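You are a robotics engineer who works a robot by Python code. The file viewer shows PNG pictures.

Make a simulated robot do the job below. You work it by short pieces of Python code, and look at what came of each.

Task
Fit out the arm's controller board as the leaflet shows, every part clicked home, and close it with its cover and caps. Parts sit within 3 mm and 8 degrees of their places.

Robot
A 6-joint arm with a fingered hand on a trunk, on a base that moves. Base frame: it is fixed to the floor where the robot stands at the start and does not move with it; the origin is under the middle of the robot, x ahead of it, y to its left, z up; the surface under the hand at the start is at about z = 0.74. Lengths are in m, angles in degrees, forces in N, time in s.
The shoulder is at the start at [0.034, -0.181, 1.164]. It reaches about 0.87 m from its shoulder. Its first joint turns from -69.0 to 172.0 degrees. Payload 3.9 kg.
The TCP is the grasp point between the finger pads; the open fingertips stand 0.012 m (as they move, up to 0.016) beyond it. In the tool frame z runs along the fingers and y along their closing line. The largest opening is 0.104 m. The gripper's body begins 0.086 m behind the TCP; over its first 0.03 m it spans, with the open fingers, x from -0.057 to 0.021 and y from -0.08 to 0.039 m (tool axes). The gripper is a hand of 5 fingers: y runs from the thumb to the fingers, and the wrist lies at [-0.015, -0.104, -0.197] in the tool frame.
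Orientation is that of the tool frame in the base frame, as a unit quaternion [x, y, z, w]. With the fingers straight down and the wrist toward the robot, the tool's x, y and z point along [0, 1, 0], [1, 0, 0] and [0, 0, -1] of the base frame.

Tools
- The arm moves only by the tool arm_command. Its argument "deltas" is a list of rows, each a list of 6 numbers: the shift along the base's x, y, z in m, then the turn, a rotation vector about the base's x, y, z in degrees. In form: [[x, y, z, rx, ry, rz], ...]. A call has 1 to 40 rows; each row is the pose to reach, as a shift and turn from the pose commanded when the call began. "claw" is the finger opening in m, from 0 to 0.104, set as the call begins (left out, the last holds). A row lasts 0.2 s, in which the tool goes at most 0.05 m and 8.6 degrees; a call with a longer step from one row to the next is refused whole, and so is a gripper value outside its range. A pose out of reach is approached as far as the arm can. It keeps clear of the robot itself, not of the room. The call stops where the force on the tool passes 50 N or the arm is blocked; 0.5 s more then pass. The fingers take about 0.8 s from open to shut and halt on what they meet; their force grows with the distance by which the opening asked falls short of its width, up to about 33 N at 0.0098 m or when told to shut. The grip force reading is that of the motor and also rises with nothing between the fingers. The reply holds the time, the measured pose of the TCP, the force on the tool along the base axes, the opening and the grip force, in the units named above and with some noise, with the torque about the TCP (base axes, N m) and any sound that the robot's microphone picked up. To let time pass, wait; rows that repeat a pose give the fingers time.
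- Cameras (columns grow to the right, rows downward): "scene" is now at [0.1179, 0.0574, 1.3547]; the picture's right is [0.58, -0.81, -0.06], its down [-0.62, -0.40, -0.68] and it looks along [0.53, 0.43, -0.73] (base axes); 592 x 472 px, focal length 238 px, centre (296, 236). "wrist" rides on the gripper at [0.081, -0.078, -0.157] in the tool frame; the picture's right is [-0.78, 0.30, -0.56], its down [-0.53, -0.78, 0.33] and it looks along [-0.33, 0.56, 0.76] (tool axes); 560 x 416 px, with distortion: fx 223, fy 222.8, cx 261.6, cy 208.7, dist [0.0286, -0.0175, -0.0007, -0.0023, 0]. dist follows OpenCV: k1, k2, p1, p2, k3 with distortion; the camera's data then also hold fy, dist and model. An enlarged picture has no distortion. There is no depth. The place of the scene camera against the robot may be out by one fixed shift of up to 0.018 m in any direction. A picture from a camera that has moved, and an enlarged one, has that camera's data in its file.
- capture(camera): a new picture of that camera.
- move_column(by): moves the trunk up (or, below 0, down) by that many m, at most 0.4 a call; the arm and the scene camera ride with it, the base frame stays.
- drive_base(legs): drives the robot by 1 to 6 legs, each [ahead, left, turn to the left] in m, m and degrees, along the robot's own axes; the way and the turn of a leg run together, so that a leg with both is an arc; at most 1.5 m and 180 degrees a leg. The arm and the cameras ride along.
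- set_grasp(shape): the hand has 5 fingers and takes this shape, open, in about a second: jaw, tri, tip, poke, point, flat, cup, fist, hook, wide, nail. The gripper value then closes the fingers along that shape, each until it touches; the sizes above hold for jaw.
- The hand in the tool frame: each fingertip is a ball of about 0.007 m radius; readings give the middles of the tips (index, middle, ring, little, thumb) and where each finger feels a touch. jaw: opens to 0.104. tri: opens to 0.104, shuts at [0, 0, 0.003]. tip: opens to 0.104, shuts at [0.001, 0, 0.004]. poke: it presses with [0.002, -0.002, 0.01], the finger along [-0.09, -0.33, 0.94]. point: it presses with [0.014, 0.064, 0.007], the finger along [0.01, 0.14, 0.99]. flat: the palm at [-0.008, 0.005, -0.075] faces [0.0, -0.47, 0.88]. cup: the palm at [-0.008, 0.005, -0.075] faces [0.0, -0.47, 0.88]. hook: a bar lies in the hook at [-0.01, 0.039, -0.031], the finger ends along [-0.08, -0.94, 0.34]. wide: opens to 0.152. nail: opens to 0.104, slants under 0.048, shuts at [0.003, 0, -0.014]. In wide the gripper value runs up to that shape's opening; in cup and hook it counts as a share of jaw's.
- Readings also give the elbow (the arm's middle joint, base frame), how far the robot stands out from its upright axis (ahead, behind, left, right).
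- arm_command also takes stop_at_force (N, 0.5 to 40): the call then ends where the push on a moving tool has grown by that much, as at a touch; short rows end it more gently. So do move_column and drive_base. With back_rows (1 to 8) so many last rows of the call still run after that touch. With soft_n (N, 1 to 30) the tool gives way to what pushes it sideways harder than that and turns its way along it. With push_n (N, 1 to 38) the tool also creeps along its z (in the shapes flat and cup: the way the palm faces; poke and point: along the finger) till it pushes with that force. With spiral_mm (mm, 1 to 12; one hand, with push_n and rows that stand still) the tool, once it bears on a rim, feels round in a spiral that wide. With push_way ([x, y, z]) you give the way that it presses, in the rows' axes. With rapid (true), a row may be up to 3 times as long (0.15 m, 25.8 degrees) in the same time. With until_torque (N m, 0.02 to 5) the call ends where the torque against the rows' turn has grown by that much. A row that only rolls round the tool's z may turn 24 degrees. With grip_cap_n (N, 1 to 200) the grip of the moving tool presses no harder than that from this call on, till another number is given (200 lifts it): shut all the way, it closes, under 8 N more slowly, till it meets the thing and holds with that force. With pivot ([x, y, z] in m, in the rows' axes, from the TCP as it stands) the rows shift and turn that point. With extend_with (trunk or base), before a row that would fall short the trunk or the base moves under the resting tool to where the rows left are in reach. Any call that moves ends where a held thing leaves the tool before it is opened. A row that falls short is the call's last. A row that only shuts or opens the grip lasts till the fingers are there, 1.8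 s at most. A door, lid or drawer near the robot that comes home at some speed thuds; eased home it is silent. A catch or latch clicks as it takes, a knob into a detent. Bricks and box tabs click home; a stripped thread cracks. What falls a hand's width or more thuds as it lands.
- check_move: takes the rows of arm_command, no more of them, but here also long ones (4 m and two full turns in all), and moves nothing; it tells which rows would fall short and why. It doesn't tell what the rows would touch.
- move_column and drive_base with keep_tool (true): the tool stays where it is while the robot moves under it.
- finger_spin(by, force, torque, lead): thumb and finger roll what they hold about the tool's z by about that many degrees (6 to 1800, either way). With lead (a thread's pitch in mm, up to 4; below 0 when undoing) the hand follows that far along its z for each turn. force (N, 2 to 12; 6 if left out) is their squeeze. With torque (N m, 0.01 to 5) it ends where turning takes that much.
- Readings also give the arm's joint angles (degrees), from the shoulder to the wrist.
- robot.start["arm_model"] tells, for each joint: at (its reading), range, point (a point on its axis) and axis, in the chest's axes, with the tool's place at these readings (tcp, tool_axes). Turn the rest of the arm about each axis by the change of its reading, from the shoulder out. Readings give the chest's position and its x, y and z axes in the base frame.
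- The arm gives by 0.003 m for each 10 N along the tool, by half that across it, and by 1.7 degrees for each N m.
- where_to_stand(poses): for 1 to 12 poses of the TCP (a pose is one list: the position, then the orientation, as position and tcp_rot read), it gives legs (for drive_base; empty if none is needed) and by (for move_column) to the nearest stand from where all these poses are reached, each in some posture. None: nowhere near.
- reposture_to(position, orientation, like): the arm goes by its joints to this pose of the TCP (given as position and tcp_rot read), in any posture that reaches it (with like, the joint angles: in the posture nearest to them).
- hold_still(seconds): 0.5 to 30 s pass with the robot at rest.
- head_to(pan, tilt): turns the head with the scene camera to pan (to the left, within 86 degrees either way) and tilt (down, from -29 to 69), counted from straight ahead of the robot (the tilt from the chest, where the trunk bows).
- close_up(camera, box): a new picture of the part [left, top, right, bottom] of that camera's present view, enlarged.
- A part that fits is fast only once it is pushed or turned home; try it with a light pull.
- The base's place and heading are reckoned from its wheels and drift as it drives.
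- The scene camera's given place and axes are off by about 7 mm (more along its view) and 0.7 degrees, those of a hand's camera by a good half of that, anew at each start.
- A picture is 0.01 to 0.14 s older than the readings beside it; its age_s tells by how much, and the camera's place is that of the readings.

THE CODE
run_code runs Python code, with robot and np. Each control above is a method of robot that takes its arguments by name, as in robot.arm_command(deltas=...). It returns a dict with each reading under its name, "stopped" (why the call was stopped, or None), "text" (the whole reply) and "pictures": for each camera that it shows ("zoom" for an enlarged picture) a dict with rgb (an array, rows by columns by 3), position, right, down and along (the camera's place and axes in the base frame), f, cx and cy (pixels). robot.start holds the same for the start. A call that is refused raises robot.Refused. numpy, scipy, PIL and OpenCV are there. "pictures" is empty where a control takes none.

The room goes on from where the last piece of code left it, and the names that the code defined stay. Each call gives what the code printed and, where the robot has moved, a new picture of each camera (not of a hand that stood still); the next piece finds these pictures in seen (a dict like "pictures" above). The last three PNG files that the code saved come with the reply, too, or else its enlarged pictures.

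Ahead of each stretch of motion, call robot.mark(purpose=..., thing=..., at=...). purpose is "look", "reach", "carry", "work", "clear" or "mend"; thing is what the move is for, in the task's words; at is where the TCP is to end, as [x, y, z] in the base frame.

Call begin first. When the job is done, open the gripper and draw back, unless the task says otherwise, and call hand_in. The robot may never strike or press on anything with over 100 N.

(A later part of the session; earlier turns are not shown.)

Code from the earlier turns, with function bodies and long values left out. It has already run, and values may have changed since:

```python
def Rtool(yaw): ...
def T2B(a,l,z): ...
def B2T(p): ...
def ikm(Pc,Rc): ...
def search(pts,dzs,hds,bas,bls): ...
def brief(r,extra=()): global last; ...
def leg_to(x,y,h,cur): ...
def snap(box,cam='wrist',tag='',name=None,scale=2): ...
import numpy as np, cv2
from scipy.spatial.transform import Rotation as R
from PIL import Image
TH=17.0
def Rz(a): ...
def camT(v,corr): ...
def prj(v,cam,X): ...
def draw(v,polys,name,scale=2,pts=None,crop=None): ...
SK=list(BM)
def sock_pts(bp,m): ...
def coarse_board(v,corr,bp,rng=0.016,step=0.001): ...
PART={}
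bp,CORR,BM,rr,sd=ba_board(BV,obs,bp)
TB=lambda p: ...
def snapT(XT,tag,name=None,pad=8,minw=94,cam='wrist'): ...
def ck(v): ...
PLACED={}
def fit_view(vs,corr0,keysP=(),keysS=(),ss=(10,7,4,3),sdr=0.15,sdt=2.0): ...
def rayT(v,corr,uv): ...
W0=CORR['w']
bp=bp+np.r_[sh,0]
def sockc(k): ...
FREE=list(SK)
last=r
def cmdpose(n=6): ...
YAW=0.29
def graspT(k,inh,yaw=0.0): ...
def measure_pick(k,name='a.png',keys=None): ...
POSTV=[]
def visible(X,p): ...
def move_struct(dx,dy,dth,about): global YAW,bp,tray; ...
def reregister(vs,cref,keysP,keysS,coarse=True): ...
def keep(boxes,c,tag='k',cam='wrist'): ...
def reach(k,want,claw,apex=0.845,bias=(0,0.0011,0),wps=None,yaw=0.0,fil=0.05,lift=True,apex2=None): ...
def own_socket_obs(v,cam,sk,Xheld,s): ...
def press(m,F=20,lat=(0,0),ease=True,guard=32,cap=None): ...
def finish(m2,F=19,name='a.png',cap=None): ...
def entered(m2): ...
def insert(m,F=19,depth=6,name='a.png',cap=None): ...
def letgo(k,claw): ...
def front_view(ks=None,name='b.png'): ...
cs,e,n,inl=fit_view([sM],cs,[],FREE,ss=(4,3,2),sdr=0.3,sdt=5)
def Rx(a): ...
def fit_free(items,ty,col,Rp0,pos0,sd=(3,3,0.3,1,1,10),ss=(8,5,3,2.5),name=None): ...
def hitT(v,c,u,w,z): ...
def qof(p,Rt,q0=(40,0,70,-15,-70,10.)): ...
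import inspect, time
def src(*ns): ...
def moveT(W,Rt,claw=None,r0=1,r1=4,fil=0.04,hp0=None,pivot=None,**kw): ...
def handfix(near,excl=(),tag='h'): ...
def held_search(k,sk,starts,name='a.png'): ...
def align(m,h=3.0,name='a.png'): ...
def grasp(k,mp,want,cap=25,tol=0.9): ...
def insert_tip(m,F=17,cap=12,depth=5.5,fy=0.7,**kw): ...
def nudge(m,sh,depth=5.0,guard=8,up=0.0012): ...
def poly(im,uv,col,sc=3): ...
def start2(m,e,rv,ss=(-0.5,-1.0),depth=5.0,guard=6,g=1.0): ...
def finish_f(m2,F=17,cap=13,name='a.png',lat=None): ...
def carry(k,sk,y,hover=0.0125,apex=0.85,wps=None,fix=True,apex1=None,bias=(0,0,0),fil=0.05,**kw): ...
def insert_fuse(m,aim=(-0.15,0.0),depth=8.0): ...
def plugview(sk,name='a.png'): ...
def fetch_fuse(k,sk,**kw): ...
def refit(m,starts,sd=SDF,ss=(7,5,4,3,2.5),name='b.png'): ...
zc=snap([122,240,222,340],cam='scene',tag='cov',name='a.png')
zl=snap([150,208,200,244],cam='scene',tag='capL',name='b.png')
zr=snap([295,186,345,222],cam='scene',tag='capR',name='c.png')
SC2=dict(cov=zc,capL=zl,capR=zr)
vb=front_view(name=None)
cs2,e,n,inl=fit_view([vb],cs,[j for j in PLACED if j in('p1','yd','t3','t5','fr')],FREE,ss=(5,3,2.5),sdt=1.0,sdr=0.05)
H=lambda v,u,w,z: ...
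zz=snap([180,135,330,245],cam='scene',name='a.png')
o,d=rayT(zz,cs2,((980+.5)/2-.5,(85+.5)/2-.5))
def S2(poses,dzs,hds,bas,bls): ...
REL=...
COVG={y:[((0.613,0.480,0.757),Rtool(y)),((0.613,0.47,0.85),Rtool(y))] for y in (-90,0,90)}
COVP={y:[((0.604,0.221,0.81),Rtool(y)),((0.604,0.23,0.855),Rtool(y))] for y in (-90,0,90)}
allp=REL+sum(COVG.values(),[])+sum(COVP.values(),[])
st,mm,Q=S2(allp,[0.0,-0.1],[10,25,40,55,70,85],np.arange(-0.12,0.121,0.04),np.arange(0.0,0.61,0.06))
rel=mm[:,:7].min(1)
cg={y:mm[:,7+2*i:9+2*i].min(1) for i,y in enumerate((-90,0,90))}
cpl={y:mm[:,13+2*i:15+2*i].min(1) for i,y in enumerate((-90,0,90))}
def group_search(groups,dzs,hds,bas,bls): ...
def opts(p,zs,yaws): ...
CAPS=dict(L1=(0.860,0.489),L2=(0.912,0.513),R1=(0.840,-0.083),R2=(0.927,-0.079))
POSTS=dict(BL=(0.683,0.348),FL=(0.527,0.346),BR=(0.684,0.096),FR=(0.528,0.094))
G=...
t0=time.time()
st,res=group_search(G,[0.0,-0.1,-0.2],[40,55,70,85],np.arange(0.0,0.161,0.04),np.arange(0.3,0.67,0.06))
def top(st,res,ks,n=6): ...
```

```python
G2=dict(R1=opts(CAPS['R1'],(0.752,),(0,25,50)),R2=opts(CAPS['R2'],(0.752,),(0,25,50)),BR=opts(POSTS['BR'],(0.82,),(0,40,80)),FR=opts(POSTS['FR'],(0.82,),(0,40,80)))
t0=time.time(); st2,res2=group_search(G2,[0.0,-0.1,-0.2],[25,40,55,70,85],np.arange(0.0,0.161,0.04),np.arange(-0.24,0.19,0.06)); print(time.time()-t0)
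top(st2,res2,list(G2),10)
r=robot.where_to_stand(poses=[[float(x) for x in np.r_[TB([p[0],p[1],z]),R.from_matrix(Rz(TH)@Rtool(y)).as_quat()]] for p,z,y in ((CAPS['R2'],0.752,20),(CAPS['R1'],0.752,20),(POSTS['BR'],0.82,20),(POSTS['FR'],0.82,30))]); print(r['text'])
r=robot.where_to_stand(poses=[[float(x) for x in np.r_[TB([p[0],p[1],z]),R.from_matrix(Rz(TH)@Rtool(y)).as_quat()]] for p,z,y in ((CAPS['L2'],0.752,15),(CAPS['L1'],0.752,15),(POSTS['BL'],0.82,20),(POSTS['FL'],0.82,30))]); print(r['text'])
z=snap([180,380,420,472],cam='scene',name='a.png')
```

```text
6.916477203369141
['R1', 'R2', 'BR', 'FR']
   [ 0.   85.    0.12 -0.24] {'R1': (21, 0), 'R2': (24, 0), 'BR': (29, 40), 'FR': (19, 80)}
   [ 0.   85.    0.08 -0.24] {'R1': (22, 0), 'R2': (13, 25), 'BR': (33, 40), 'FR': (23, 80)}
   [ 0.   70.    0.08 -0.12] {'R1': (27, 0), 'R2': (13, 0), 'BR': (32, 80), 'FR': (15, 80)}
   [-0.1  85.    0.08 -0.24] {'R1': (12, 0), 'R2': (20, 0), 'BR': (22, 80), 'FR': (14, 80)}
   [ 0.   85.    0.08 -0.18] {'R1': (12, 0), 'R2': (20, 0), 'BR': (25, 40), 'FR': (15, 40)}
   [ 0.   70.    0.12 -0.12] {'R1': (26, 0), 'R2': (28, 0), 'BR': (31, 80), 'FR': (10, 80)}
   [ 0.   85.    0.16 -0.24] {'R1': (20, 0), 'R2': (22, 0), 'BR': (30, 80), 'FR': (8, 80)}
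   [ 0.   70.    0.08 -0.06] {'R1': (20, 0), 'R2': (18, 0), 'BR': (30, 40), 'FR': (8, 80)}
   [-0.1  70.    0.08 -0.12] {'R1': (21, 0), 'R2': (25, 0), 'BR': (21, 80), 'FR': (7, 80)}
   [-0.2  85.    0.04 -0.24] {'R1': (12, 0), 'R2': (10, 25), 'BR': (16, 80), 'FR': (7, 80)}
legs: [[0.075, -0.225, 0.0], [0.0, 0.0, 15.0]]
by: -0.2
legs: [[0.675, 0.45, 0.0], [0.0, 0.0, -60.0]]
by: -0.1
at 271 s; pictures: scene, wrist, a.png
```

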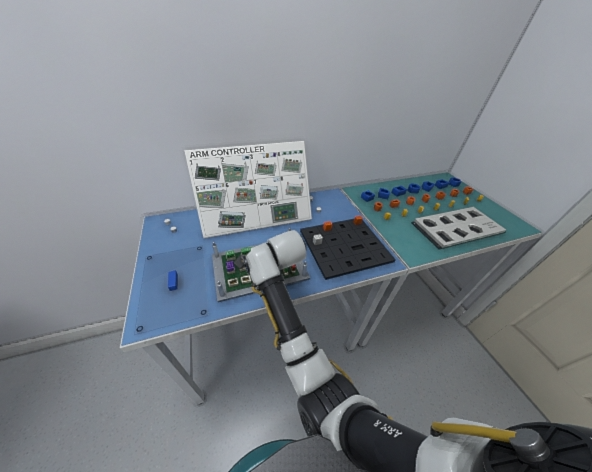

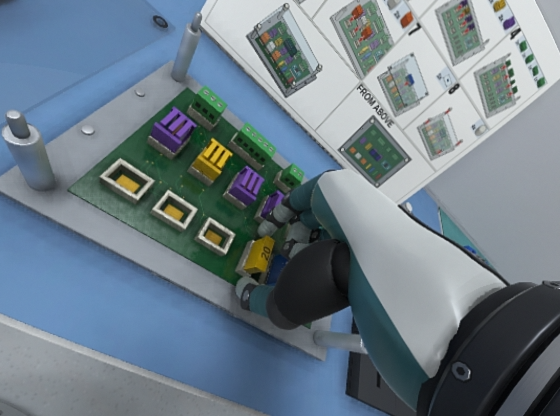

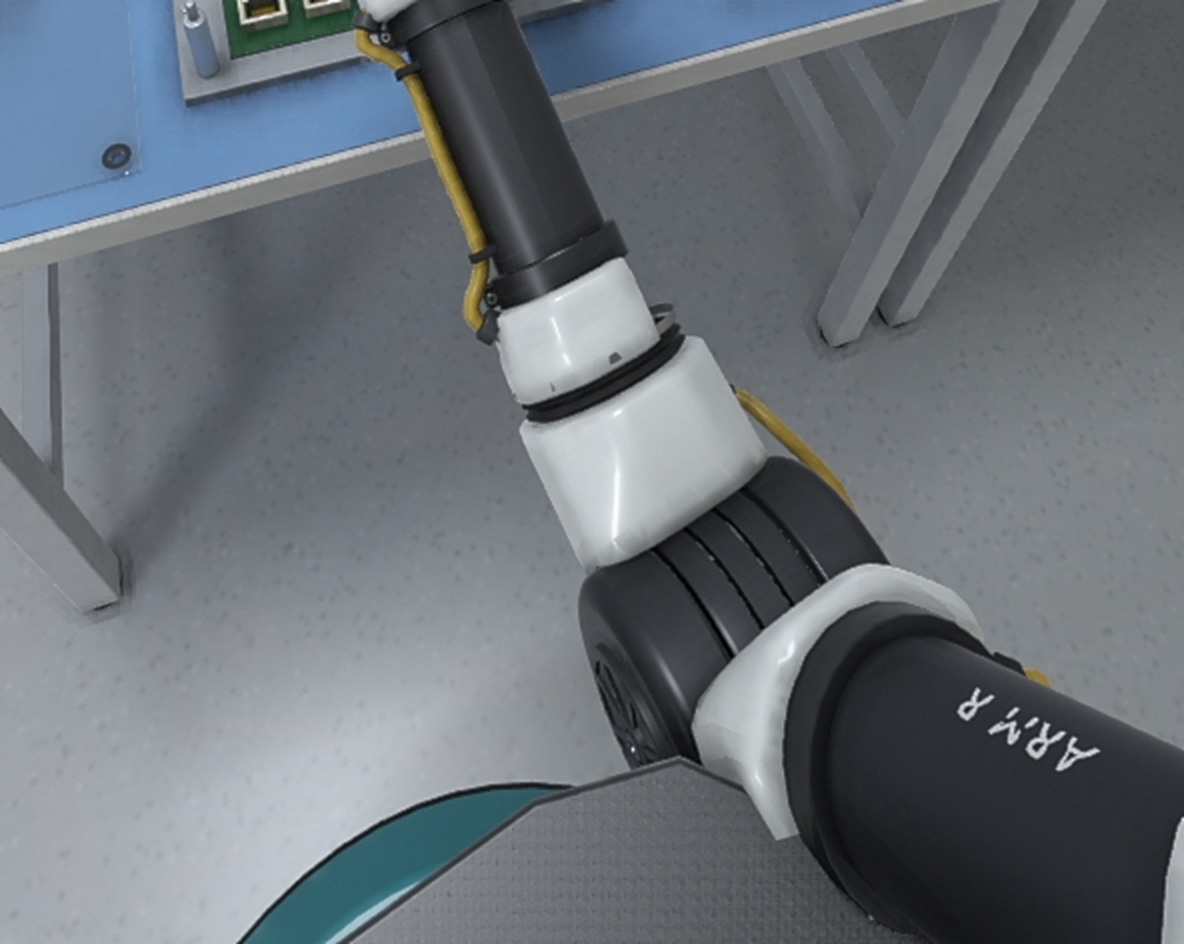

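```python
G=dict(cg={90:COVG[90]},cp={0:COVP[0]},L1=opts(CAPS['L1'],(0.752,),(-20,15)),L2=opts(CAPS['L2'],(0.752,),(-20,0,25)),BL=opts(POSTS['BL'],(0.82,),(0,40)),FL=opts(POSTS['FL'],(0.82,),(0,40,80)),BR=opts(POSTS['BR'],(0.82,),(-30,0,40)),FR=opts(POSTS['FR'],(0.82,),(-30,0,40)))
dzs=[0.15,0.08,0.0,-0.1]
t0=time.time(); st,res=group_search(G,dzs,[25,35,45,55,65,75],np.arange(0.02,0.161,0.035),np.arange(0.26,0.63,0.04)); print(time.time()-t0)
top(st,res,['cg','cp','L1','L2','BL','BR'],4); top(st,res,['L1','L2','BL','BR'],4); top(st,res,['L1','L2','BL','FL'],4)
nd=len(dzs); best={k:res[k][0].reshape(nd,-1).max(0) for k in res}; arg={k:res[k][0].reshape(nd,-1).argmax(0) for k in res}; s0=st[:len(st)//nd,1:]
for ks in (['cg','cp','L1','L2','BL','BR'],['cg','cp','L1','L2','BL','FL']):
    s=np.min([best[k] for k in ks],0); print('free trunk',ks)
    for i in np.argsort(-s)[:4]: print('  ',s0[i].round(2),{k:(int(best[k][i]),dzs[arg[k][i]]) for k in res})
```

```text
26.06053614616394
['cg', 'cp', 'L1', 'L2', 'BL', 'BR']
   [-0.1  25.    0.16  0.46] {'cg': (-22, 90), 'cp': (0, 0), 'L1': (2, 15), 'L2': (2, 25), 'BL': (1, 40), 'FL': (0, 80), 'BR': (14, -30), 'FR': (-99, -30)}
   [-0.1  75.    0.09  0.5 ] {'cg': (-99, 90), 'cp': (-99, 0), 'L1': (6, -20), 'L2': (19, -20), 'BL': (-99, 0), 'FL': (-99, 0), 'BR': (-99, -30), 'FR': (-99, -30)}
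   [-0.1  75.    0.09  0.54] {'cg': (-99, 90), 'cp': (-99, 0), 'L1': (-99, -20), 'L2': (14, -20), 'BL': (-99, 0), 'FL': (-99, 0), 'BR': (-99, -30), 'FR': (-99, -30)}
   [-0.1  75.    0.09  0.58] {'cg': (-99, 90), 'cp': (-99, 0), 'L1': (-99, -20), 'L2': (5, -20), 'BL': (-99, 0), 'FL': (-99, 0), 'BR': (-99, -30), 'FR': (-99, -30)}
['L1', 'L2', 'BL', 'BR']
   [ 0.   25.    0.16  0.62] {'cg': (4, 90), 'cp': (-99, 0), 'L1': (18, 15), 'L2': (8, 0), 'BL': (26, 0), 'FL': (-99, 0), 'BR': (11, 40), 'FR': (-99, -30)}
   [-0.1  25.    0.16  0.5 ] {'cg': (-20, 90), 'cp': (-99, 0), 'L1': (6, 15), 'L2': (10, 25), 'BL': (5, 40), 'FL': (0, 80), 'BR': (13, -30), 'FR': (-99, -30)}
   [ 0.08 35.    0.16  0.62] {'cg': (23, 90), 'cp': (-99, 0), 'L1': (26, 15), 'L2': (5, 0), 'BL': (23, 0), 'FL': (-99, 0), 'BR': (5, 40), 'FR': (-99, -30)}
   [-0.1  25.    0.16  0.62] {'cg': (0, 90), 'cp': (-99, 0), 'L1': (19, 15), 'L2': (19, 25), 'BL': (17, 40), 'FL': (-99, 0), 'BR': (4, 40), 'FR': (-99, -30)}
['L1', 'L2', 'BL', 'FL']
   [ 0.15 65.    0.16  0.46] {'cg': (9, 90), 'cp': (-99, 0), 'L1': (29, 15), 'L2': (13, 25), 'BL': (20, 0), 'FL': (13, 0), 'BR': (-99, -30), 'FR': (-99, -30)}
   [ 0.15 75.    0.16  0.42] {'cg': (-99, 90), 'cp': (-99, 0), 'L1': (32, 15), 'L2': (18, 25), 'BL': (11, 0), 'FL': (11, 0), 'BR': (-99, -30), 'FR': (-26, -30)}
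   [ 0.15 55.    0.16  0.54] {'cg': (8, 90), 'cp': (-99, 0), 'L1': (27, 15), 'L2': (6, 25), 'BL': (18, 0), 'FL': (7, 0), 'BR': (-99, -30), 'FR': (-99, -30)}
   [ 0.15 65.    0.16  0.42] {'cg': (21, 90), 'cp': (-99, 0), 'L1': (26, 15), 'L2': (6, 25), 'BL': (29, 0), 'FL': (9, 40), 'BR': (-99, -30), 'FR': (-99, -30)}
free trunk ['cg', 'cp', 'L1', 'L2', 'BL', 'BR']
   [25.    0.16  0.62] {'cg': (15, 0.15), 'cp': (17, 0.15), 'L1': (19, -0.1), 'L2': (19, -0.1), 'BL': (33, 0.15), 'FL': (23, 0.15), 'BR': (26, 0.15), 'FR': (6, 0.15)}
   [45.    0.12  0.46] {'cg': (19, 0.08), 'cp': (15, 0.15), 'L1': (26, -0.1), 'L2': (20, -0.1), 'BL': (31, 0.15), 'FL': (22, 0.15), 'BR': (17, 0.15), 'FR': (-99, 0.15)}
   [35.    0.12  0.54] {'cg': (19, 0.15), 'cp': (17, 0.15), 'L1': (23, -0.1), 'L2': (14, -0.1), 'BL': (32, 0.15), 'FL': (22, 0.15), 'BR': (23, 0.15), 'FR': (-99, 0.15)}
   [55.    0.12  0.34] {'cg': (14, 0.08), 'cp': (20, 0.15), 'L1': (26, -0.1), 'L2': (15, -0.1), 'BL': (28, 0.08), 'FL': (20, 0.15), 'BR': (19, 0.15), 'FR': (11, 0.15)}
free trunk ['cg', 'cp', 'L1', 'L2', 'BL', 'FL']
   [55.    0.12  0.38] {'cg': (19, 0.08), 'cp': (20, 0.15), 'L1': (30, -0.1), 'L2': (22, -0.1), 'BL': (29, 0.15), 'FL': (19, 0.15), 'BR': (12, 0.15), 'FR': (-6, 0.15)}
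   [65.    0.12  0.3 ] {'cg': (20, 0.08), 'cp': (18, 0.15), 'L1': (34, -0.1), 'L2': (21, -0.1), 'BL': (28, 0.15), 'FL': (18, 0.15), 'BR': (8, 0.15), 'FR': (6, 0.15)}
   [75.    0.12  0.26] {'cg': (25, 0.08), 'cp': (16, 0.15), 'L1': (33, -0.1), 'L2': (24, -0.1), 'BL': (27, 0.08), 'FL': (18, 0.15), 'BR': (-99, 0.15), 'FR': (2, 0.15)}
   [25.    0.16  0.62] {'cg': (15, 0.15), 'cp': (17, 0.15), 'L1': (19, -0.1), 'L2': (19, -0.1), 'BL': (33, 0.15), 'FL': (23, 0.15), 'BR': (26, 0.15), 'FR': (6, 0.15)}
at 271 s; pictures: none, as the robot has not moved
```

```python
G=dict(tr={0:REL[:4]},rs={0:REL[4:]},cg={90:COVG[90]},cp={0:COVP[0]},R1=opts(CAPS['R1'],(0.752,),(0,30)),R2=opts(CAPS['R2'],(0.752,),(0,30)),BR=opts(POSTS['BR'],(0.82,),(0,40)),FR=opts(POSTS['FR'],(0.82,),(0,40,80)))
dzs=[0.17,0.11,0.05,0.0,-0.1]
t0=time.time(); st,res=group_search(G,dzs,[35,45,55,65,75],np.arange(-0.06,0.161,0.036),np.arange(0.0,0.41,0.05)); print(time.time()-t0)
top(st,res,['tr','rs'],4); top(st,res,['tr','rs','cg','cp'],5); top(st,res,list(G),4)
nd=len(dzs); best={k:res[k][0].reshape(nd,-1).max(0) for k in res}; arg={k:res[k][0].reshape(nd,-1).argmax(0) for k in res}; s0=st[:len(st)//nd,1:]
for ks in (list(G),):
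    s=np.min([best[k] for k in ks],0); print('free trunk',ks)
    for i in np.argsort(-s)[:5]: print('  ',s0[i].round(2),{k:(int(best[k][i]),dzs[arg[k][i]]) for k in res})
```

```text
36.58571243286133
['tr', 'rs']
   [ 0.17 75.   -0.06  0.  ] {'tr': (12, 0), 'rs': (14, 0), 'cg': (-99, 90), 'cp': (27, 0), 'R1': (-99, 0), 'R2': (-99, 0), 'BR': (28, 0), 'FR': (29, 40)}
   [ 0.11 65.   -0.06  0.  ] {'tr': (13, 0), 'rs': (10, 0), 'cg': (-99, 90), 'cp': (19, 0), 'R1': (-99, 0), 'R2': (-99, 0), 'BR': (32, 40), 'FR': (28, 40)}
   [ 0.11 65.   -0.06  0.05] {'tr': (9, 0), 'rs': (12, 0), 'cg': (-99, 90), 'cp': (22, 0), 'R1': (-99, 0), 'R2': (-99, 0), 'BR': (34, 0), 'FR': (27, 40)}
   [ 0.17 75.   -0.02  0.  ] {'tr': (9, 0), 'rs': (14, 0), 'cg': (-99, 90), 'cp': (22, 0), 'R1': (-99, 0), 'R2': (-99, 0), 'BR': (34, 0), 'FR': (31, 40)}
['tr', 'rs', 'cg', 'cp']
   [-0.1  45.   -0.06  0.25] {'tr': (4, 0), 'rs': (7, 0), 'cg': (7, 90), 'cp': (10, 0), 'R1': (-99, 0), 'R2': (-99, 0), 'BR': (27, 40), 'FR': (11, 0)}
   [ 0.05 55.   -0.02  0.25] {'tr': (2, 0), 'rs': (9, 0), 'cg': (18, 90), 'cp': (26, 0), 'R1': (-99, 0), 'R2': (-99, 0), 'BR': (20, 0), 'FR': (-99, 0)}
   [ 0.11 55.    0.01  0.25] {'tr': (5, 0), 'rs': (2, 0), 'cg': (19, 90), 'cp': (20, 0), 'R1': (-99, 0), 'R2': (-99, 0), 'BR': (24, 0), 'FR': (15, 0)}
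   [-0.1  45.   -0.02  0.25] {'tr': (7, 0), 'rs': (2, 0), 'cg': (13, 90), 'cp': (5, 0), 'R1': (-99, 0), 'R2': (-99, 0), 'BR': (23, 40), 'FR': (-99, 0)}
   [ 0.   45.   -0.02  0.25] {'tr': (12, 0), 'rs': (0, 0), 'cg': (12, 90), 'cp': (19, 0), 'R1': (-99, 0), 'R2': (-99, 0), 'BR': (33, 0), 'FR': (17, 0)}
['tr', 'rs', 'cg', 'cp', 'R1', 'R2', 'BR', 'FR']
   [ 0.05 35.    0.16  0.1 ] {'tr': (-1, 0), 'rs': (-74, 0), 'cg': (-21, 90), 'cp': (-51, 0), 'R1': (33, 30), 'R2': (5, 0), 'BR': (3, 40), 'FR': (-4, 80)}
   [ 0.05 35.    0.16  0.15] {'tr': (1, 0), 'rs': (-75, 0), 'cg': (-22, 90), 'cp': (-47, 0), 'R1': (34, 0), 'R2': (1, 0), 'BR': (12, 40), 'FR': (8, 80)}
   [-0.1  75.    0.12  0.15] {'tr': (-99, 0), 'rs': (-9, 0), 'cg': (5, 90), 'cp': (-99, 0), 'R1': (-99, 0), 'R2': (-99, 0), 'BR': (-99, 0), 'FR': (-99, 0)}
   [-0.1  75.    0.12  0.2 ] {'tr': (-99, 0), 'rs': (-99, 0), 'cg': (12, 90), 'cp': (-99, 0), 'R1': (-99, 0), 'R2': (-99, 0), 'BR': (-99, 0), 'FR': (-99, 0)}
free trunk ['tr', 'rs', 'cg', 'cp', 'R1', 'R2', 'BR', 'FR']
   [65.    0.05  0.1 ] {'tr': (0, 0.17), 'rs': (-1, -0.1), 'cg': (19, 0.05), 'cp': (11, 0.0), 'R1': (18, 0.05), 'R2': (10, -0.1), 'BR': (31, 0.11), 'FR': (28, 0.17)}
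   [65.    0.05  0.  ] {'tr': (13, 0.17), 'rs': (-3, 0.17), 'cg': (4, -0.1), 'cp': (6, -0.1), 'R1': (26, 0.05), 'R2': (13, -0.1), 'BR': (34, 0.11), 'FR': (25, 0.17)}
   [65.    0.05  0.05] {'tr': (8, 0.17), 'rs': (-4, 0.17), 'cg': (18, -0.1), 'cp': (9, 0.0), 'R1': (22, 0.05), 'R2': (13, -0.1), 'BR': (32, 0.17), 'FR': (28, 0.17)}
   [65.    0.08  0.  ] {'tr': (9, 0.17), 'rs': (-9, 0.17), 'cg': (13, -0.1), 'cp': (0, -0.1), 'R1': (27, 0.11), 'R2': (21, -0.1), 'BR': (31, 0.05), 'FR': (21, 0.17)}
   [65.    0.08  0.05] {'tr': (0, 0.17), 'rs': (-11, 0.17), 'cg': (13, -0.1), 'cp': (1, 0.0), 'R1': (25, 0.11), 'R2': (18, 0.0), 'BR': (30, 0.17), 'FR': (27, 0.17)}
at 271 s; pictures: none, as the robot has not moved
```

```python
hv=np.array([0.61,0.13,0.87])
print(S2([(hv,Rtool(.7))],[0],[29,38,48,58],[-0.06],[0.3,0.23,0.15])[1].reshape(4,3).round(0))
g,_=graspT('ro2',[0,0,19])
robot.mark(purpose='reach',thing='orange relay in the tray',at=[float(x) for x in TB(g)])
cp_=cmdpose()[0]
r=moveT([np.r_[cp_[:2],0.86],hv],Rtool(YAW),r0=1,r1=0,fil=0.05)
r=robot.set_grasp(shape='tri'); brief(r)
def board_views(tag='r'):
    p=robot.capture(camera='wrist')['pictures']['wrist']
    grp=[['t3','t5'],['t2','t4'],['r1','r2'],['r2','r3'],['r3','f1'],['d1','d2'],['d3','d4']]
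    vs=[snapT(np.concatenate([sock_pts(bp,BM[j]) for j in g]),tag,minw=110,pad=14) for g in grp if visible(np.concatenate([sock_pts(bp,BM[j]) for j in g]),p)>0.5]
    for v in vs: v['pcb']=True
    return vs
vs=board_views(); KP=['t3','t5','t2','p1','yd','p3','p4','fy']
cref,e,n,inl=fit_view(vs,W0,[],FREE,ss=(12,8,5,3),sdt=2.5); print(cref.round(2),e,n,inl,len(vs))
c2,e,n,inl=fit_view(vs,cref,KP,FREE,ss=(5,3),sdt=2.5); print(c2.round(2),e,n,inl)
v=front_view(name='b.png')
```

```text
[[ 25.  15.   5.]
 [ 26.  24.  15.]
 [ 19.  24.  22.]
 [-99. -99.  22.]]
7 rows
t 273.3 T [0.6093 0.1309 0.8692] rot [-0.1  0.1  0.7] F [-0.5, 0.1, 0.2] gap 0.04 gf 0.0 q [39.2, 9.8, 0.0, 91.7, 3.2, -89.0, 8.9] stop None
    joints allow a turn about the tool's z of : [120.0, -100.0]
t 274.2 T [0.6094 0.1309 0.8694] rot [-0.1 -0.1  0.7] F [-0.3, -0.2, 0.6] gap 0.0975 gf 0.1 q [39.2, 9.8, 0.0, 91.7, 3.2, -89.0, 8.8] stop None
[-0.55 -0.3  -0.6   2.11 -6.19  6.11] 0.8993910482734222 405 0.5382716049382716 7
[-0.63 -0.46 -0.64  2.48 -6.56  6.84] 0.6202626945585843 2368 0.7090371621621622
at 274 s; pictures: scene, wrist, b.png
```

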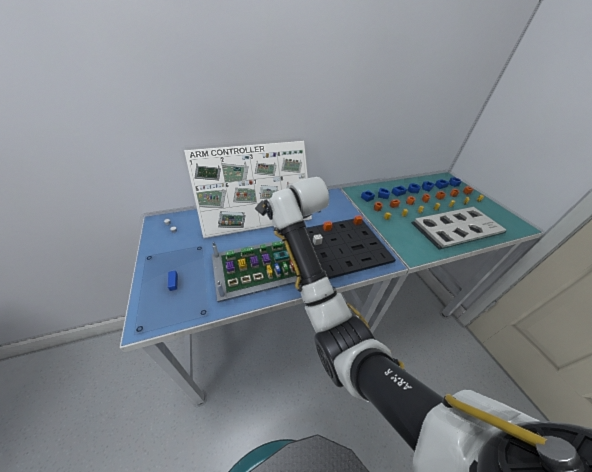

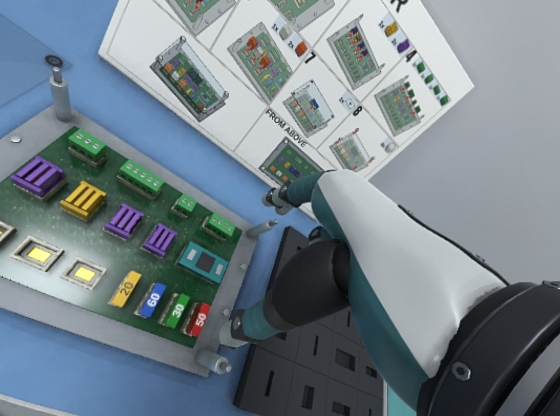

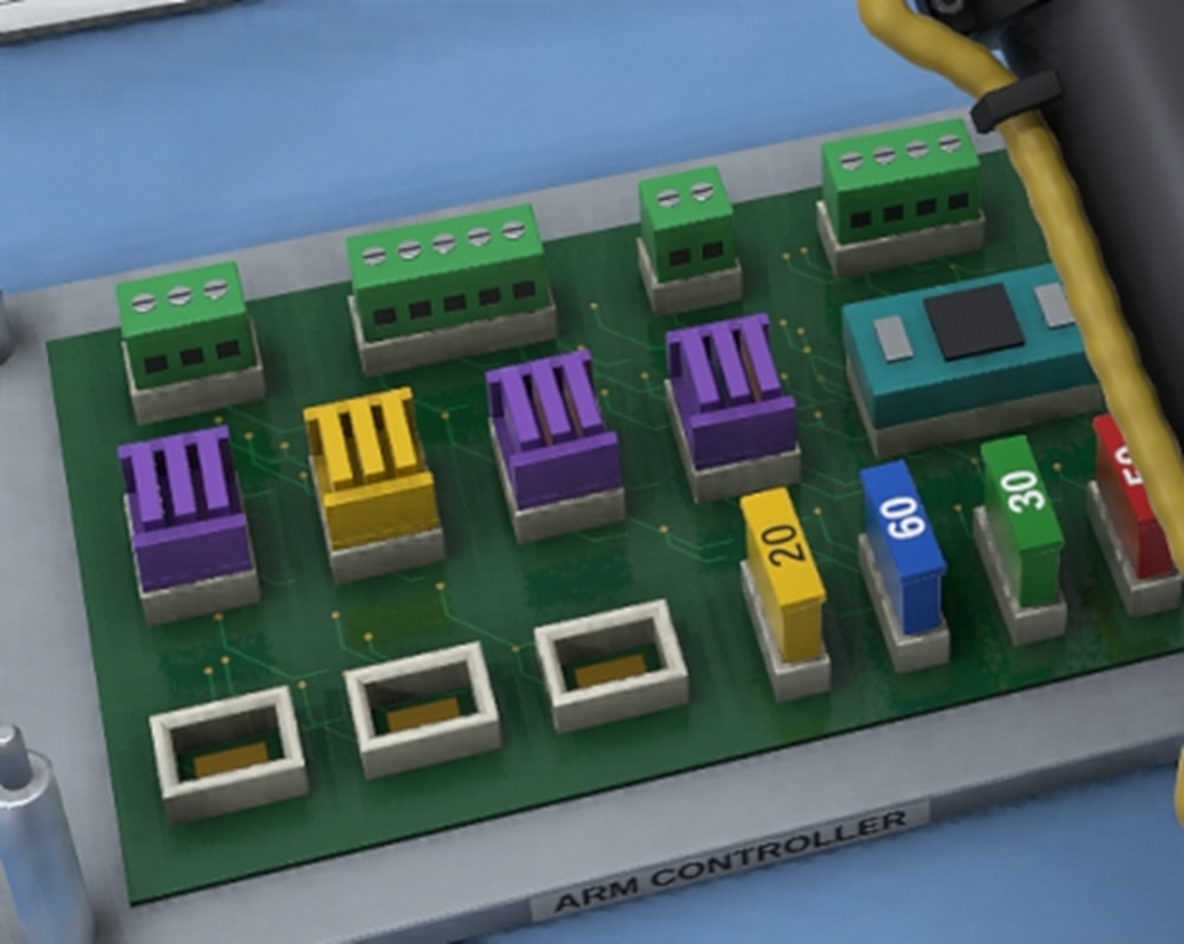

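```python
keep([[15,45,109,125],[220,195,314,265],[170,330,264,400]],c2)
cref=c2
tb=T2B(-0.08,0.15,0); leg=leg_to(tb[0],tb[1],57,last['robot x, y, heading']); print(leg)
r=robot.drive_base(legs=[leg],keep_tool=True); brief(r); print(r['robot x, y, heading'],B2T(np.r_[r['robot x, y, heading'][:2],0]))
cpos=np.array(r['chest position']); cRot=np.array(r['chest axes']).T
vs=board_views()
sc=[coarse_board(v,cref,bp,rng=0.012) for v in vs]; print(np.round(sc,4))
im=draw(vs[0],[(prj(vs[0],camT(vs[0],cref),sock_pts(bp,BM[j])),(255,0,0)) for j in SK],'a.png')
```

```text
[-0.1048193153176203, -0.13377407040182032, 28.4]
t 278.9 T [0.6114 0.1342 0.8697] rot [-0.1 -0.1  1. ] F [-0.1, -0.8, 0.1] gap 0.0989 gf 0.2 q [26.0, 32.8, 0.0, 101.4, 10.1, -92.1, 38.3] stop None
[-0.1236, 0.1248, 56.8] [-0.0817  0.1555  0.    ]
[[ 74.6515   0.012    0.011 ]
 [ 74.0148   0.012    0.01  ]
 [141.0215   0.001   -0.005 ]
 [153.6392   0.001   -0.005 ]
 [122.7531   0.001   -0.005 ]
 [ 84.2916   0.007    0.004 ]
 [ 78.1462   0.012    0.004 ]]
at 279 s; pictures: scene, wrist, a.png
```

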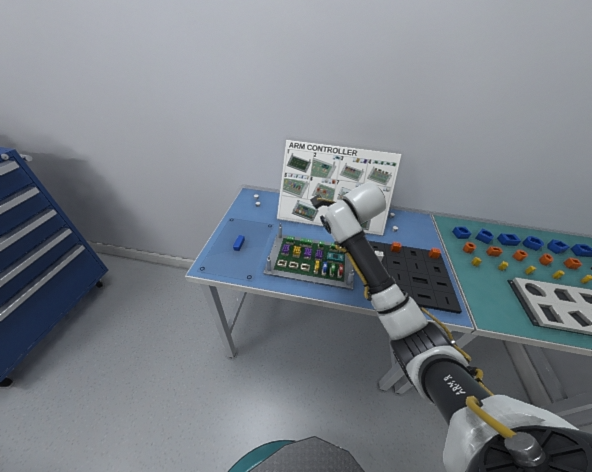

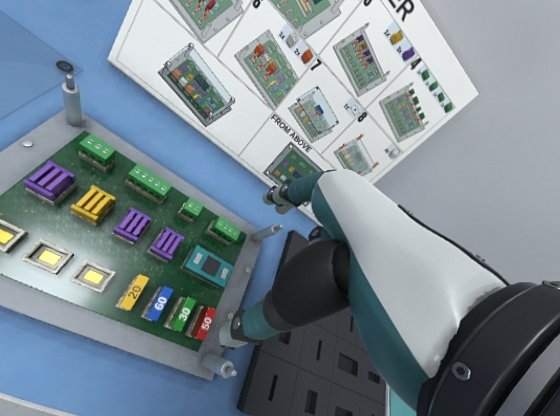

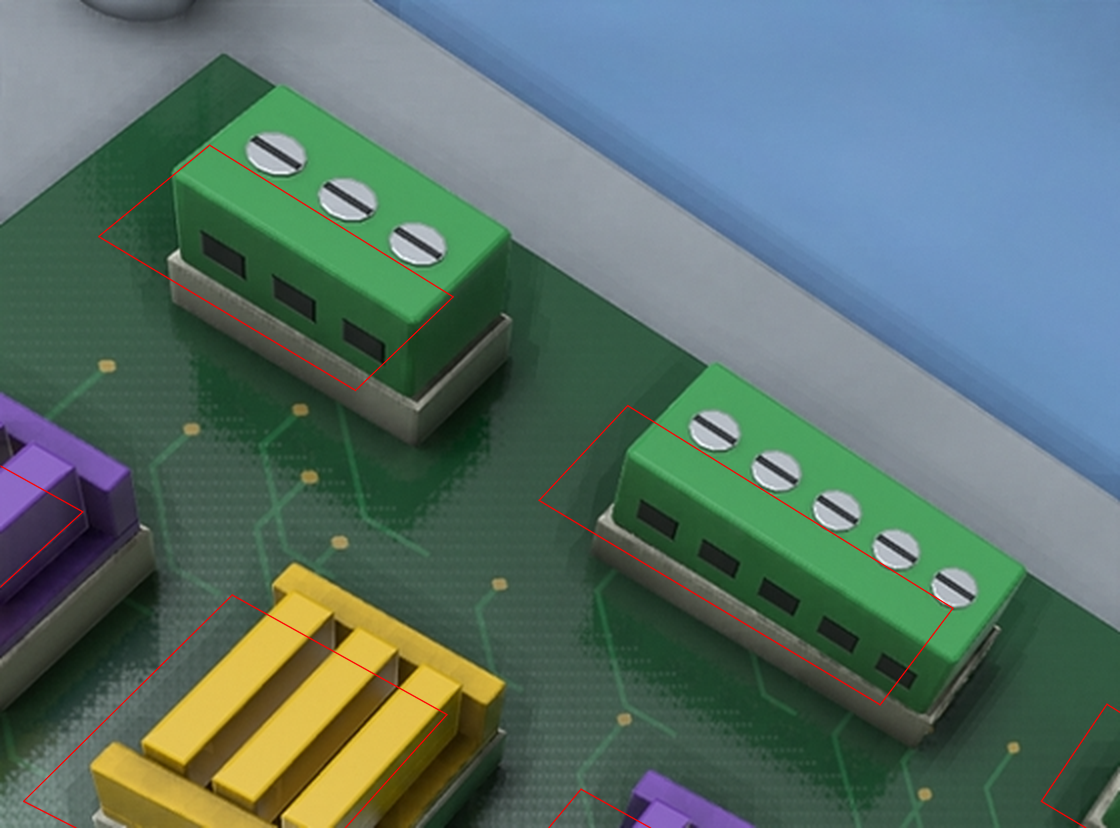

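```python
move_struct(0.001,-0.005,0,bp[:2].copy())
c=reregister(vs,cref,KP,FREE,coarse=False)
im=draw(vs[0],[(prj(vs[0],camT(vs[0],c),sock_pts(bp,BM[j])),(255,0,0)) for j in SK],'a.png')
for k in ('ro2','rw','ro1'): print(k,PART[k]['x'].round(1),qof(np.r_[PART[k]['x'][:2]*1e-3,0.774],Rtool(YAW),q0=(30,60,50,40,-55,20)),qof(np.r_[PART[k]['x'][:2]*1e-3,0.83],Rtool(YAW),q0=(30,60,50,40,-55,20)))
for k in ('r1','r2','r3'): print(k,qof(sockc(k)+[0,0,0.02],Rtool(YAW)),qof(sockc(k)+[0,0,0.08],Rtool(YAW)))
```

```text
[-0.4  -0.52 -1.06  1.28 -6.59  7.76] 0.5875322518703445 2407 0.7253842958039053
shift [-0.1758 -0.6603  1.3542] [ 0.1133  0.0063 -0.4709]
[-0.66 -0.38 -0.7   1.37 -6.38  7.73] 0.5789476839745469 2408 0.7221760797342193 [0.6051 0.215  0.7621 0.2106]
ro2 [ 708.7 -202.6    0.2] (array([ 21.,  61.,  46.,  56., -46.,   3.]), np.float64(13.0)) (array([ 12.,  70.,  57.,  62., -49.,  12.]), np.float64(7.0))
rw [647.9  -4.9   0.2] (array([  7.,  52.,  87.,  27., -62.,  44.]), np.float64(20.0)) (array([  5.,  61.,  94.,  34., -66.,  48.]), np.float64(13.0))
ro1 [708.2 -70.6   0.2] (array([ 21.,  52.,  65.,  35., -55.,  25.]), np.float64(19.0)) (array([ 19.,  58.,  73.,  39., -61.,  28.]), np.float64(15.0))
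r1 (array([ 32.,  -0.,  82., -23., -80.,  38.]), np.float64(13.0)) (array([ 36.,  -0.,  88., -23., -89.,  34.]), np.float64(14.0))
r2 (array([ 28.,   4.,  89., -19., -82.,  37.]), np.float64(17.0)) (array([ 33.,   5.,  94., -18., -91.,  33.]), np.float64(18.0))
r3 (array([ 24.,  10.,  94., -13., -84.,  37.]), np.float64(21.0)) (array([ 29.,  10.,  99., -12., -93.,  34.]), np.float64(22.0))
at 279 s; pictures: a.png
```

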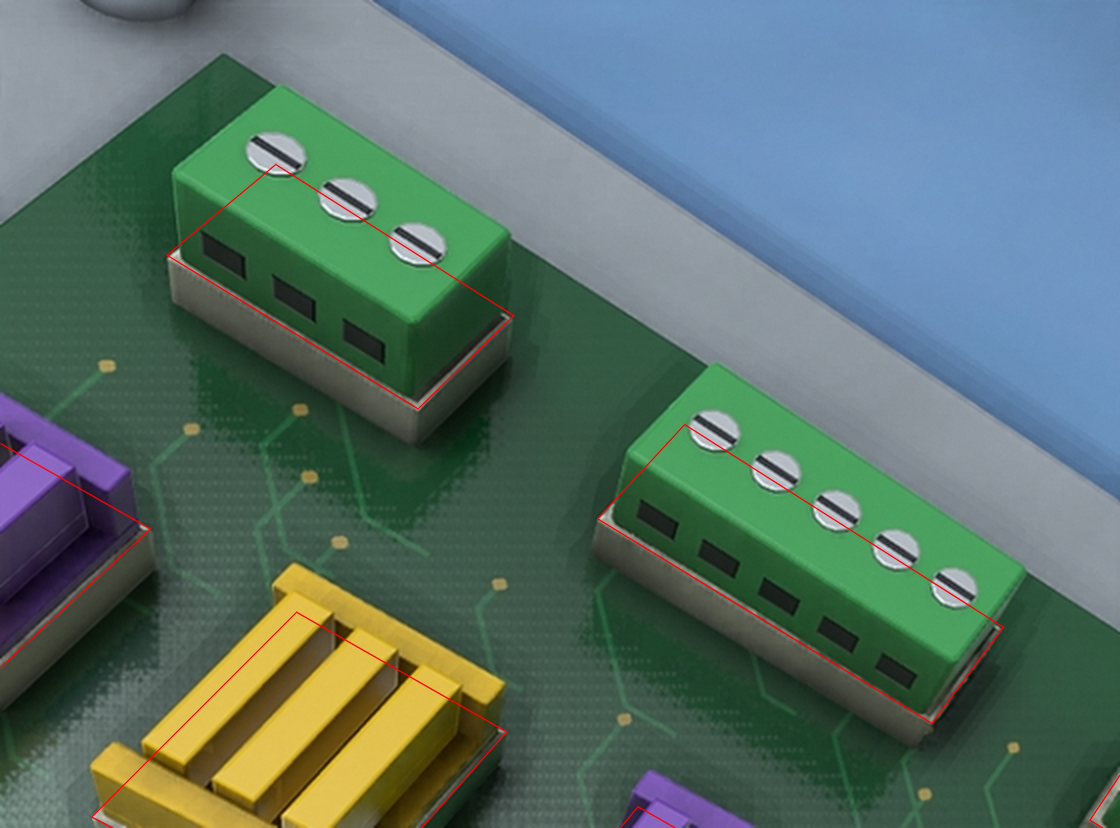

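```python
WR=[0.3,-0.3,19.0]
r=reach('ro2',WR,0.034,lift=False,apex2=0.826,wps=[np.array([0.66,-0.03,0.855])],fil=0.04,bias=(0.0,0.001,0.022))
mp=measure_pick('ro2',name='c.png')
```

```text
t 280.9 T [ 0.6725 -0.0687  0.8506] rot [-0.1  0.1  0.6] F [-0.1, 0.1, -0.2] gap 0.0322 gf 0.0 q [-12.6, 83.2, 0.0, 89.5, 51.7, -46.2, 55.6] stop None
    out of reach, approached as far as the arm can : row 7 (row 7: the arm can't take that pose from this posture; short by 0.011 m and 0.0 degrees)
    joints allow a turn about the tool's z of : [100.0, 0.0]
[[0.0081, 0.0227, 0.0038], [-0.0097, 0.0235, 0.0038], [-0.0254, -0.0067, -0.0554], [-0.0359, -0.0079, -0.062], [-0.0001, -0.0231, 0.0021]]
view [-0.19 -0.16 -0.66  2.22 -3.16  4.81] 0.64 202 0.68 | hand [ 0.6717 -0.0704  0.8505] [-0.2  0.1  1. ] part in tool [-132.52   34.95   95.68] hand-cmd [-1.3  0.9  3.3]
at 281 s; pictures: scene, wrist, c.png
```

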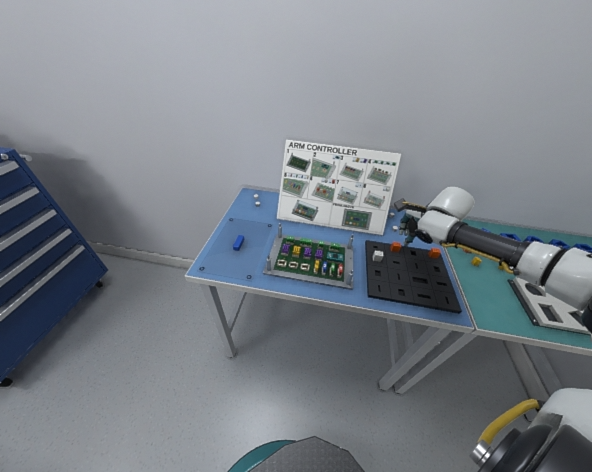

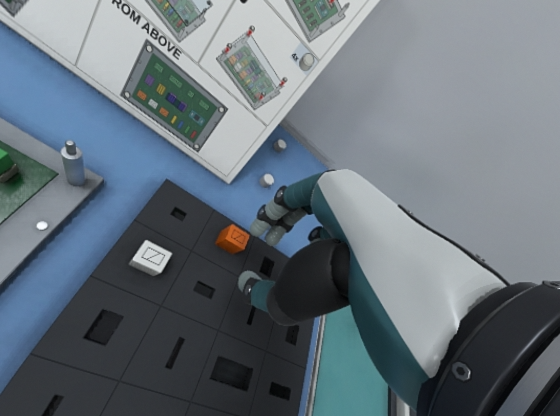

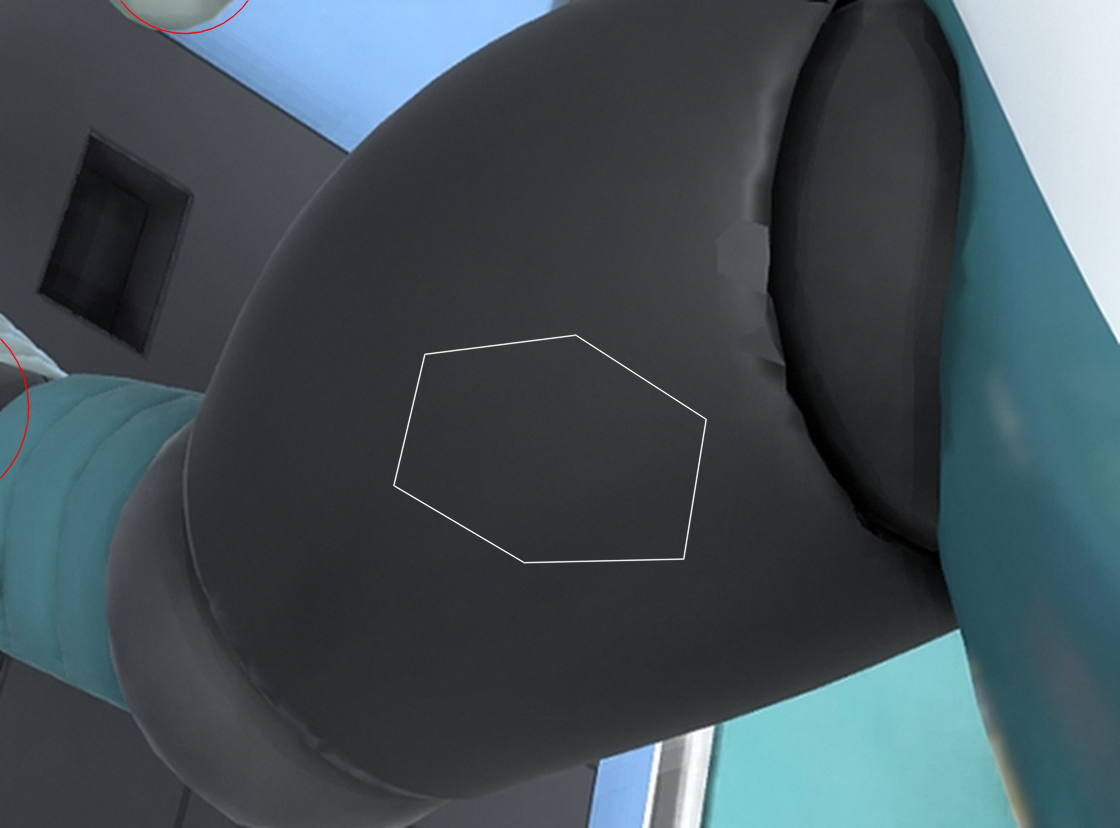

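```python
cpos=np.array(last['chest position']); cRot=np.array(last['chest axes']).T; print(cpos)
def j2map(z,As,Ls,Rt=None):
    Rt=Rtool(YAW) if Rt is None else Rt
    P=np.array([cRot.T@(TB([a,l,z])-cpos) for a in As for l in Ls]); Rc=np.array([cRot.T@Rz(TH)@Rt]*len(P))
    Q,mm=ikm(P,Rc); print('z',z,'l:',Ls)
    for i,a in enumerate(As): print('  a',a,' '.join(f'{Q[i*len(Ls)+j,1]:4.0f}/{mm[i*len(Ls)+j]:3.0f}' for j in range(len(Ls))))
for z in (0.80,0.82,0.85): j2map(z,[0.62,0.65,0.68,0.71,0.74],[0.12,0.06,0.0,-0.07,-0.13,-0.2])
g,_=graspT('ro1',WR); cp_=cmdpose()[0]; print(cp_,g)
```

```text
[-0.1232  0.116   1.166 ]
z 0.8 l: [0.12, 0.06, 0.0, -0.07, -0.13, -0.2]
  a 0.62   32/ 34   44/ 25   61/ 13   91/-99   98/-99   97/-99
  a 0.65   31/ 34   42/ 27   54/ 18   73/  5   92/-99   95/-99
  a 0.68   30/ 35   39/ 28   49/ 21   61/ 13   71/  6   78/  1
  a 0.71   29/ 31   37/ 30   45/ 24   55/ 18   61/ 13   65/ 11
  a 0.74   28/ 22   35/ 25   42/ 26   49/ 21   54/ 18   55/-99
z 0.82 l: [0.12, 0.06, 0.0, -0.07, -0.13, -0.2]
  a 0.62   33/ 32   47/ 23   66/ 10   93/-99   92/-99   93/-99
  a 0.65   32/ 34   43/ 26   57/ 16   75/-99   93/-99   93/-99
  a 0.68   31/ 34   41/ 28   51/ 20   65/ 11   78/  2   89/-99
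  a 0.71   30/ 33   38/ 29   47/ 23   57/ 16   64/ 11   68/  9
  a 0.74   29/ 24   36/ 27   43/ 26   51/ 20   56/ 17   58/  4
z 0.85 l: [0.12, 0.06, 0.0, -0.07, -0.13, -0.2]
  a 0.62   34/ 27   50/ 21   80/-99   90/-99   90/-99   90/-99
  a 0.65   33/ 31   46/ 24   62/ 13   92/-99   91/-99   91/-99
  a 0.68   32/ 34   42/ 26   54/ 18   71/  6   92/-99   93/-99
  a 0.71   31/ 34   40/ 28   49/ 22   60/ 14   68/  8   73/  5
  a 0.74   30/ 26   37/ 29   45/ 25   53/ 19   58/ 15   61/ 12
[ 0.673  -0.0713  0.8472] [ 0.7085 -0.0709  0.7741]
at 281 s; pictures: scene, wrist
```

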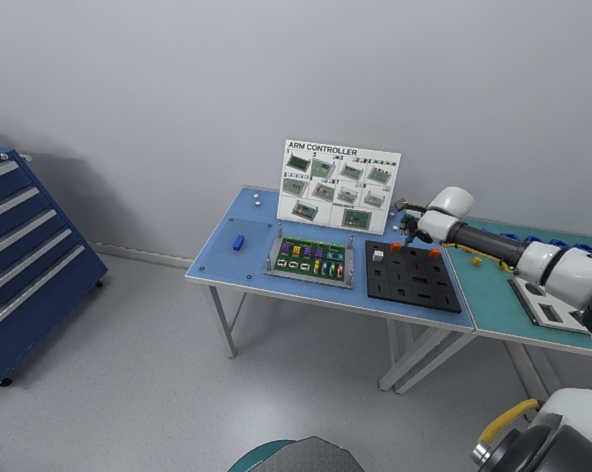

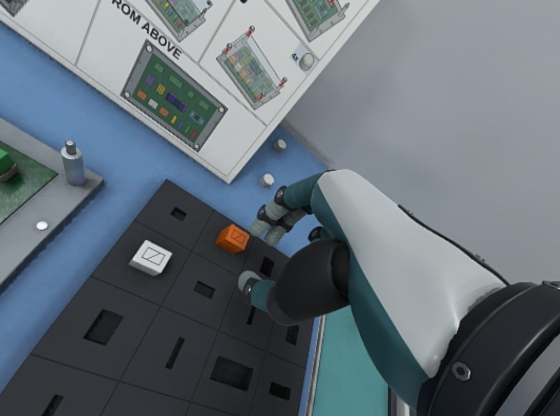

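```python
keep([[225,115,319,200],[30,125,124,200]],mp['c']); Image.fromarray(POSTV[-2]['rgb']).resize((1120,832)).save('b.png')
r=reach('ro1',WR,0.034,lift=False,apex2=0.825,fil=0.03,bias=(0.0,0.001,0.022))
mp=measure_pick('ro1',name='c.png')
```

```text
Traceback (most recent call last):
  File "code155", line 2, in <module>
    r=reach('ro1',WR,0.034,lift=False,apex2=0.825,fil=0.03,bias=(0.0,0.001,0.022))
  File "code71", line 14, in reach
    for i,row in enumerate(rows): row[3:]=[float(x) for x in rv*np.clip((i-1)/(n-5),0,1)]
                                                                        ~~~~~^^~~~~
ZeroDivisionError: division by zero
at 281 s; pictures: scene, wrist, b.png
```

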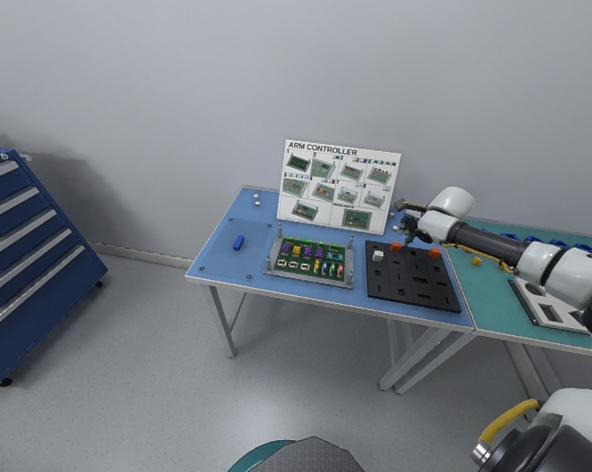

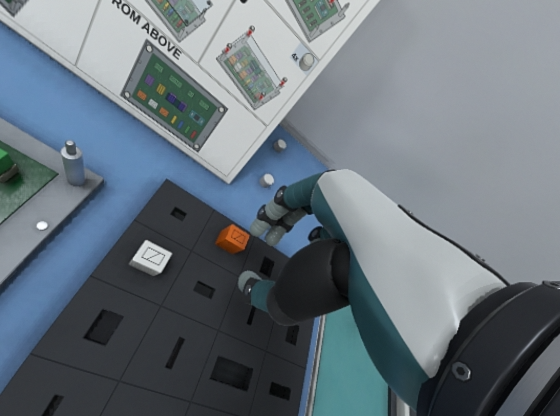

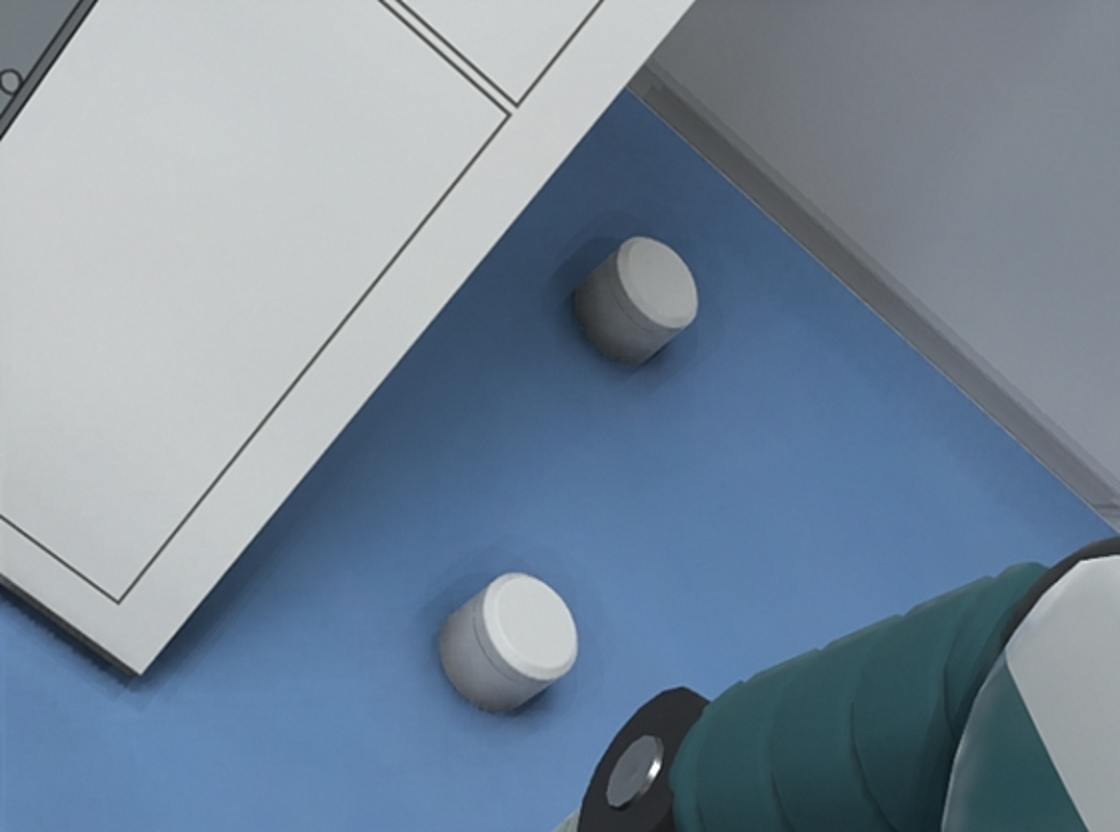

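```python
g,Rg=graspT('ro1',WR); h=g+[0,0.001,0.022]
r=moveT([np.r_[h[:2],0.825],h],Rg,r0=0,r1=1,fil=0.025,acc=0.009,claw=0.034)
mp=measure_pick('ro1',name='c.png')
```

```text
6 rows
t 283.2 T [ 0.7079 -0.069   0.7964] rot [ 0.1 -0.2 -0. ] F [-0.6, -0.7, -0.4] gap 0.0327 gf 0.0 q [18.1, 55.7, 0.0, 70.8, 36.9, -57.9, 28.5] stop None
    joints allow a turn about the tool's z of : [80.0, -50.0]
view [-0.11 -0.04 -0.53  0.95 -3.2   5.73] 0.7 226 0.64 | hand [ 0.707  -0.0704  0.7969] [-0.  -0.1  0.5] part in tool [-0.2   1.03 41.77] hand-cmd [-1.4 -0.2  0.9]
at 283 s; pictures: scene, wrist, c.png
```

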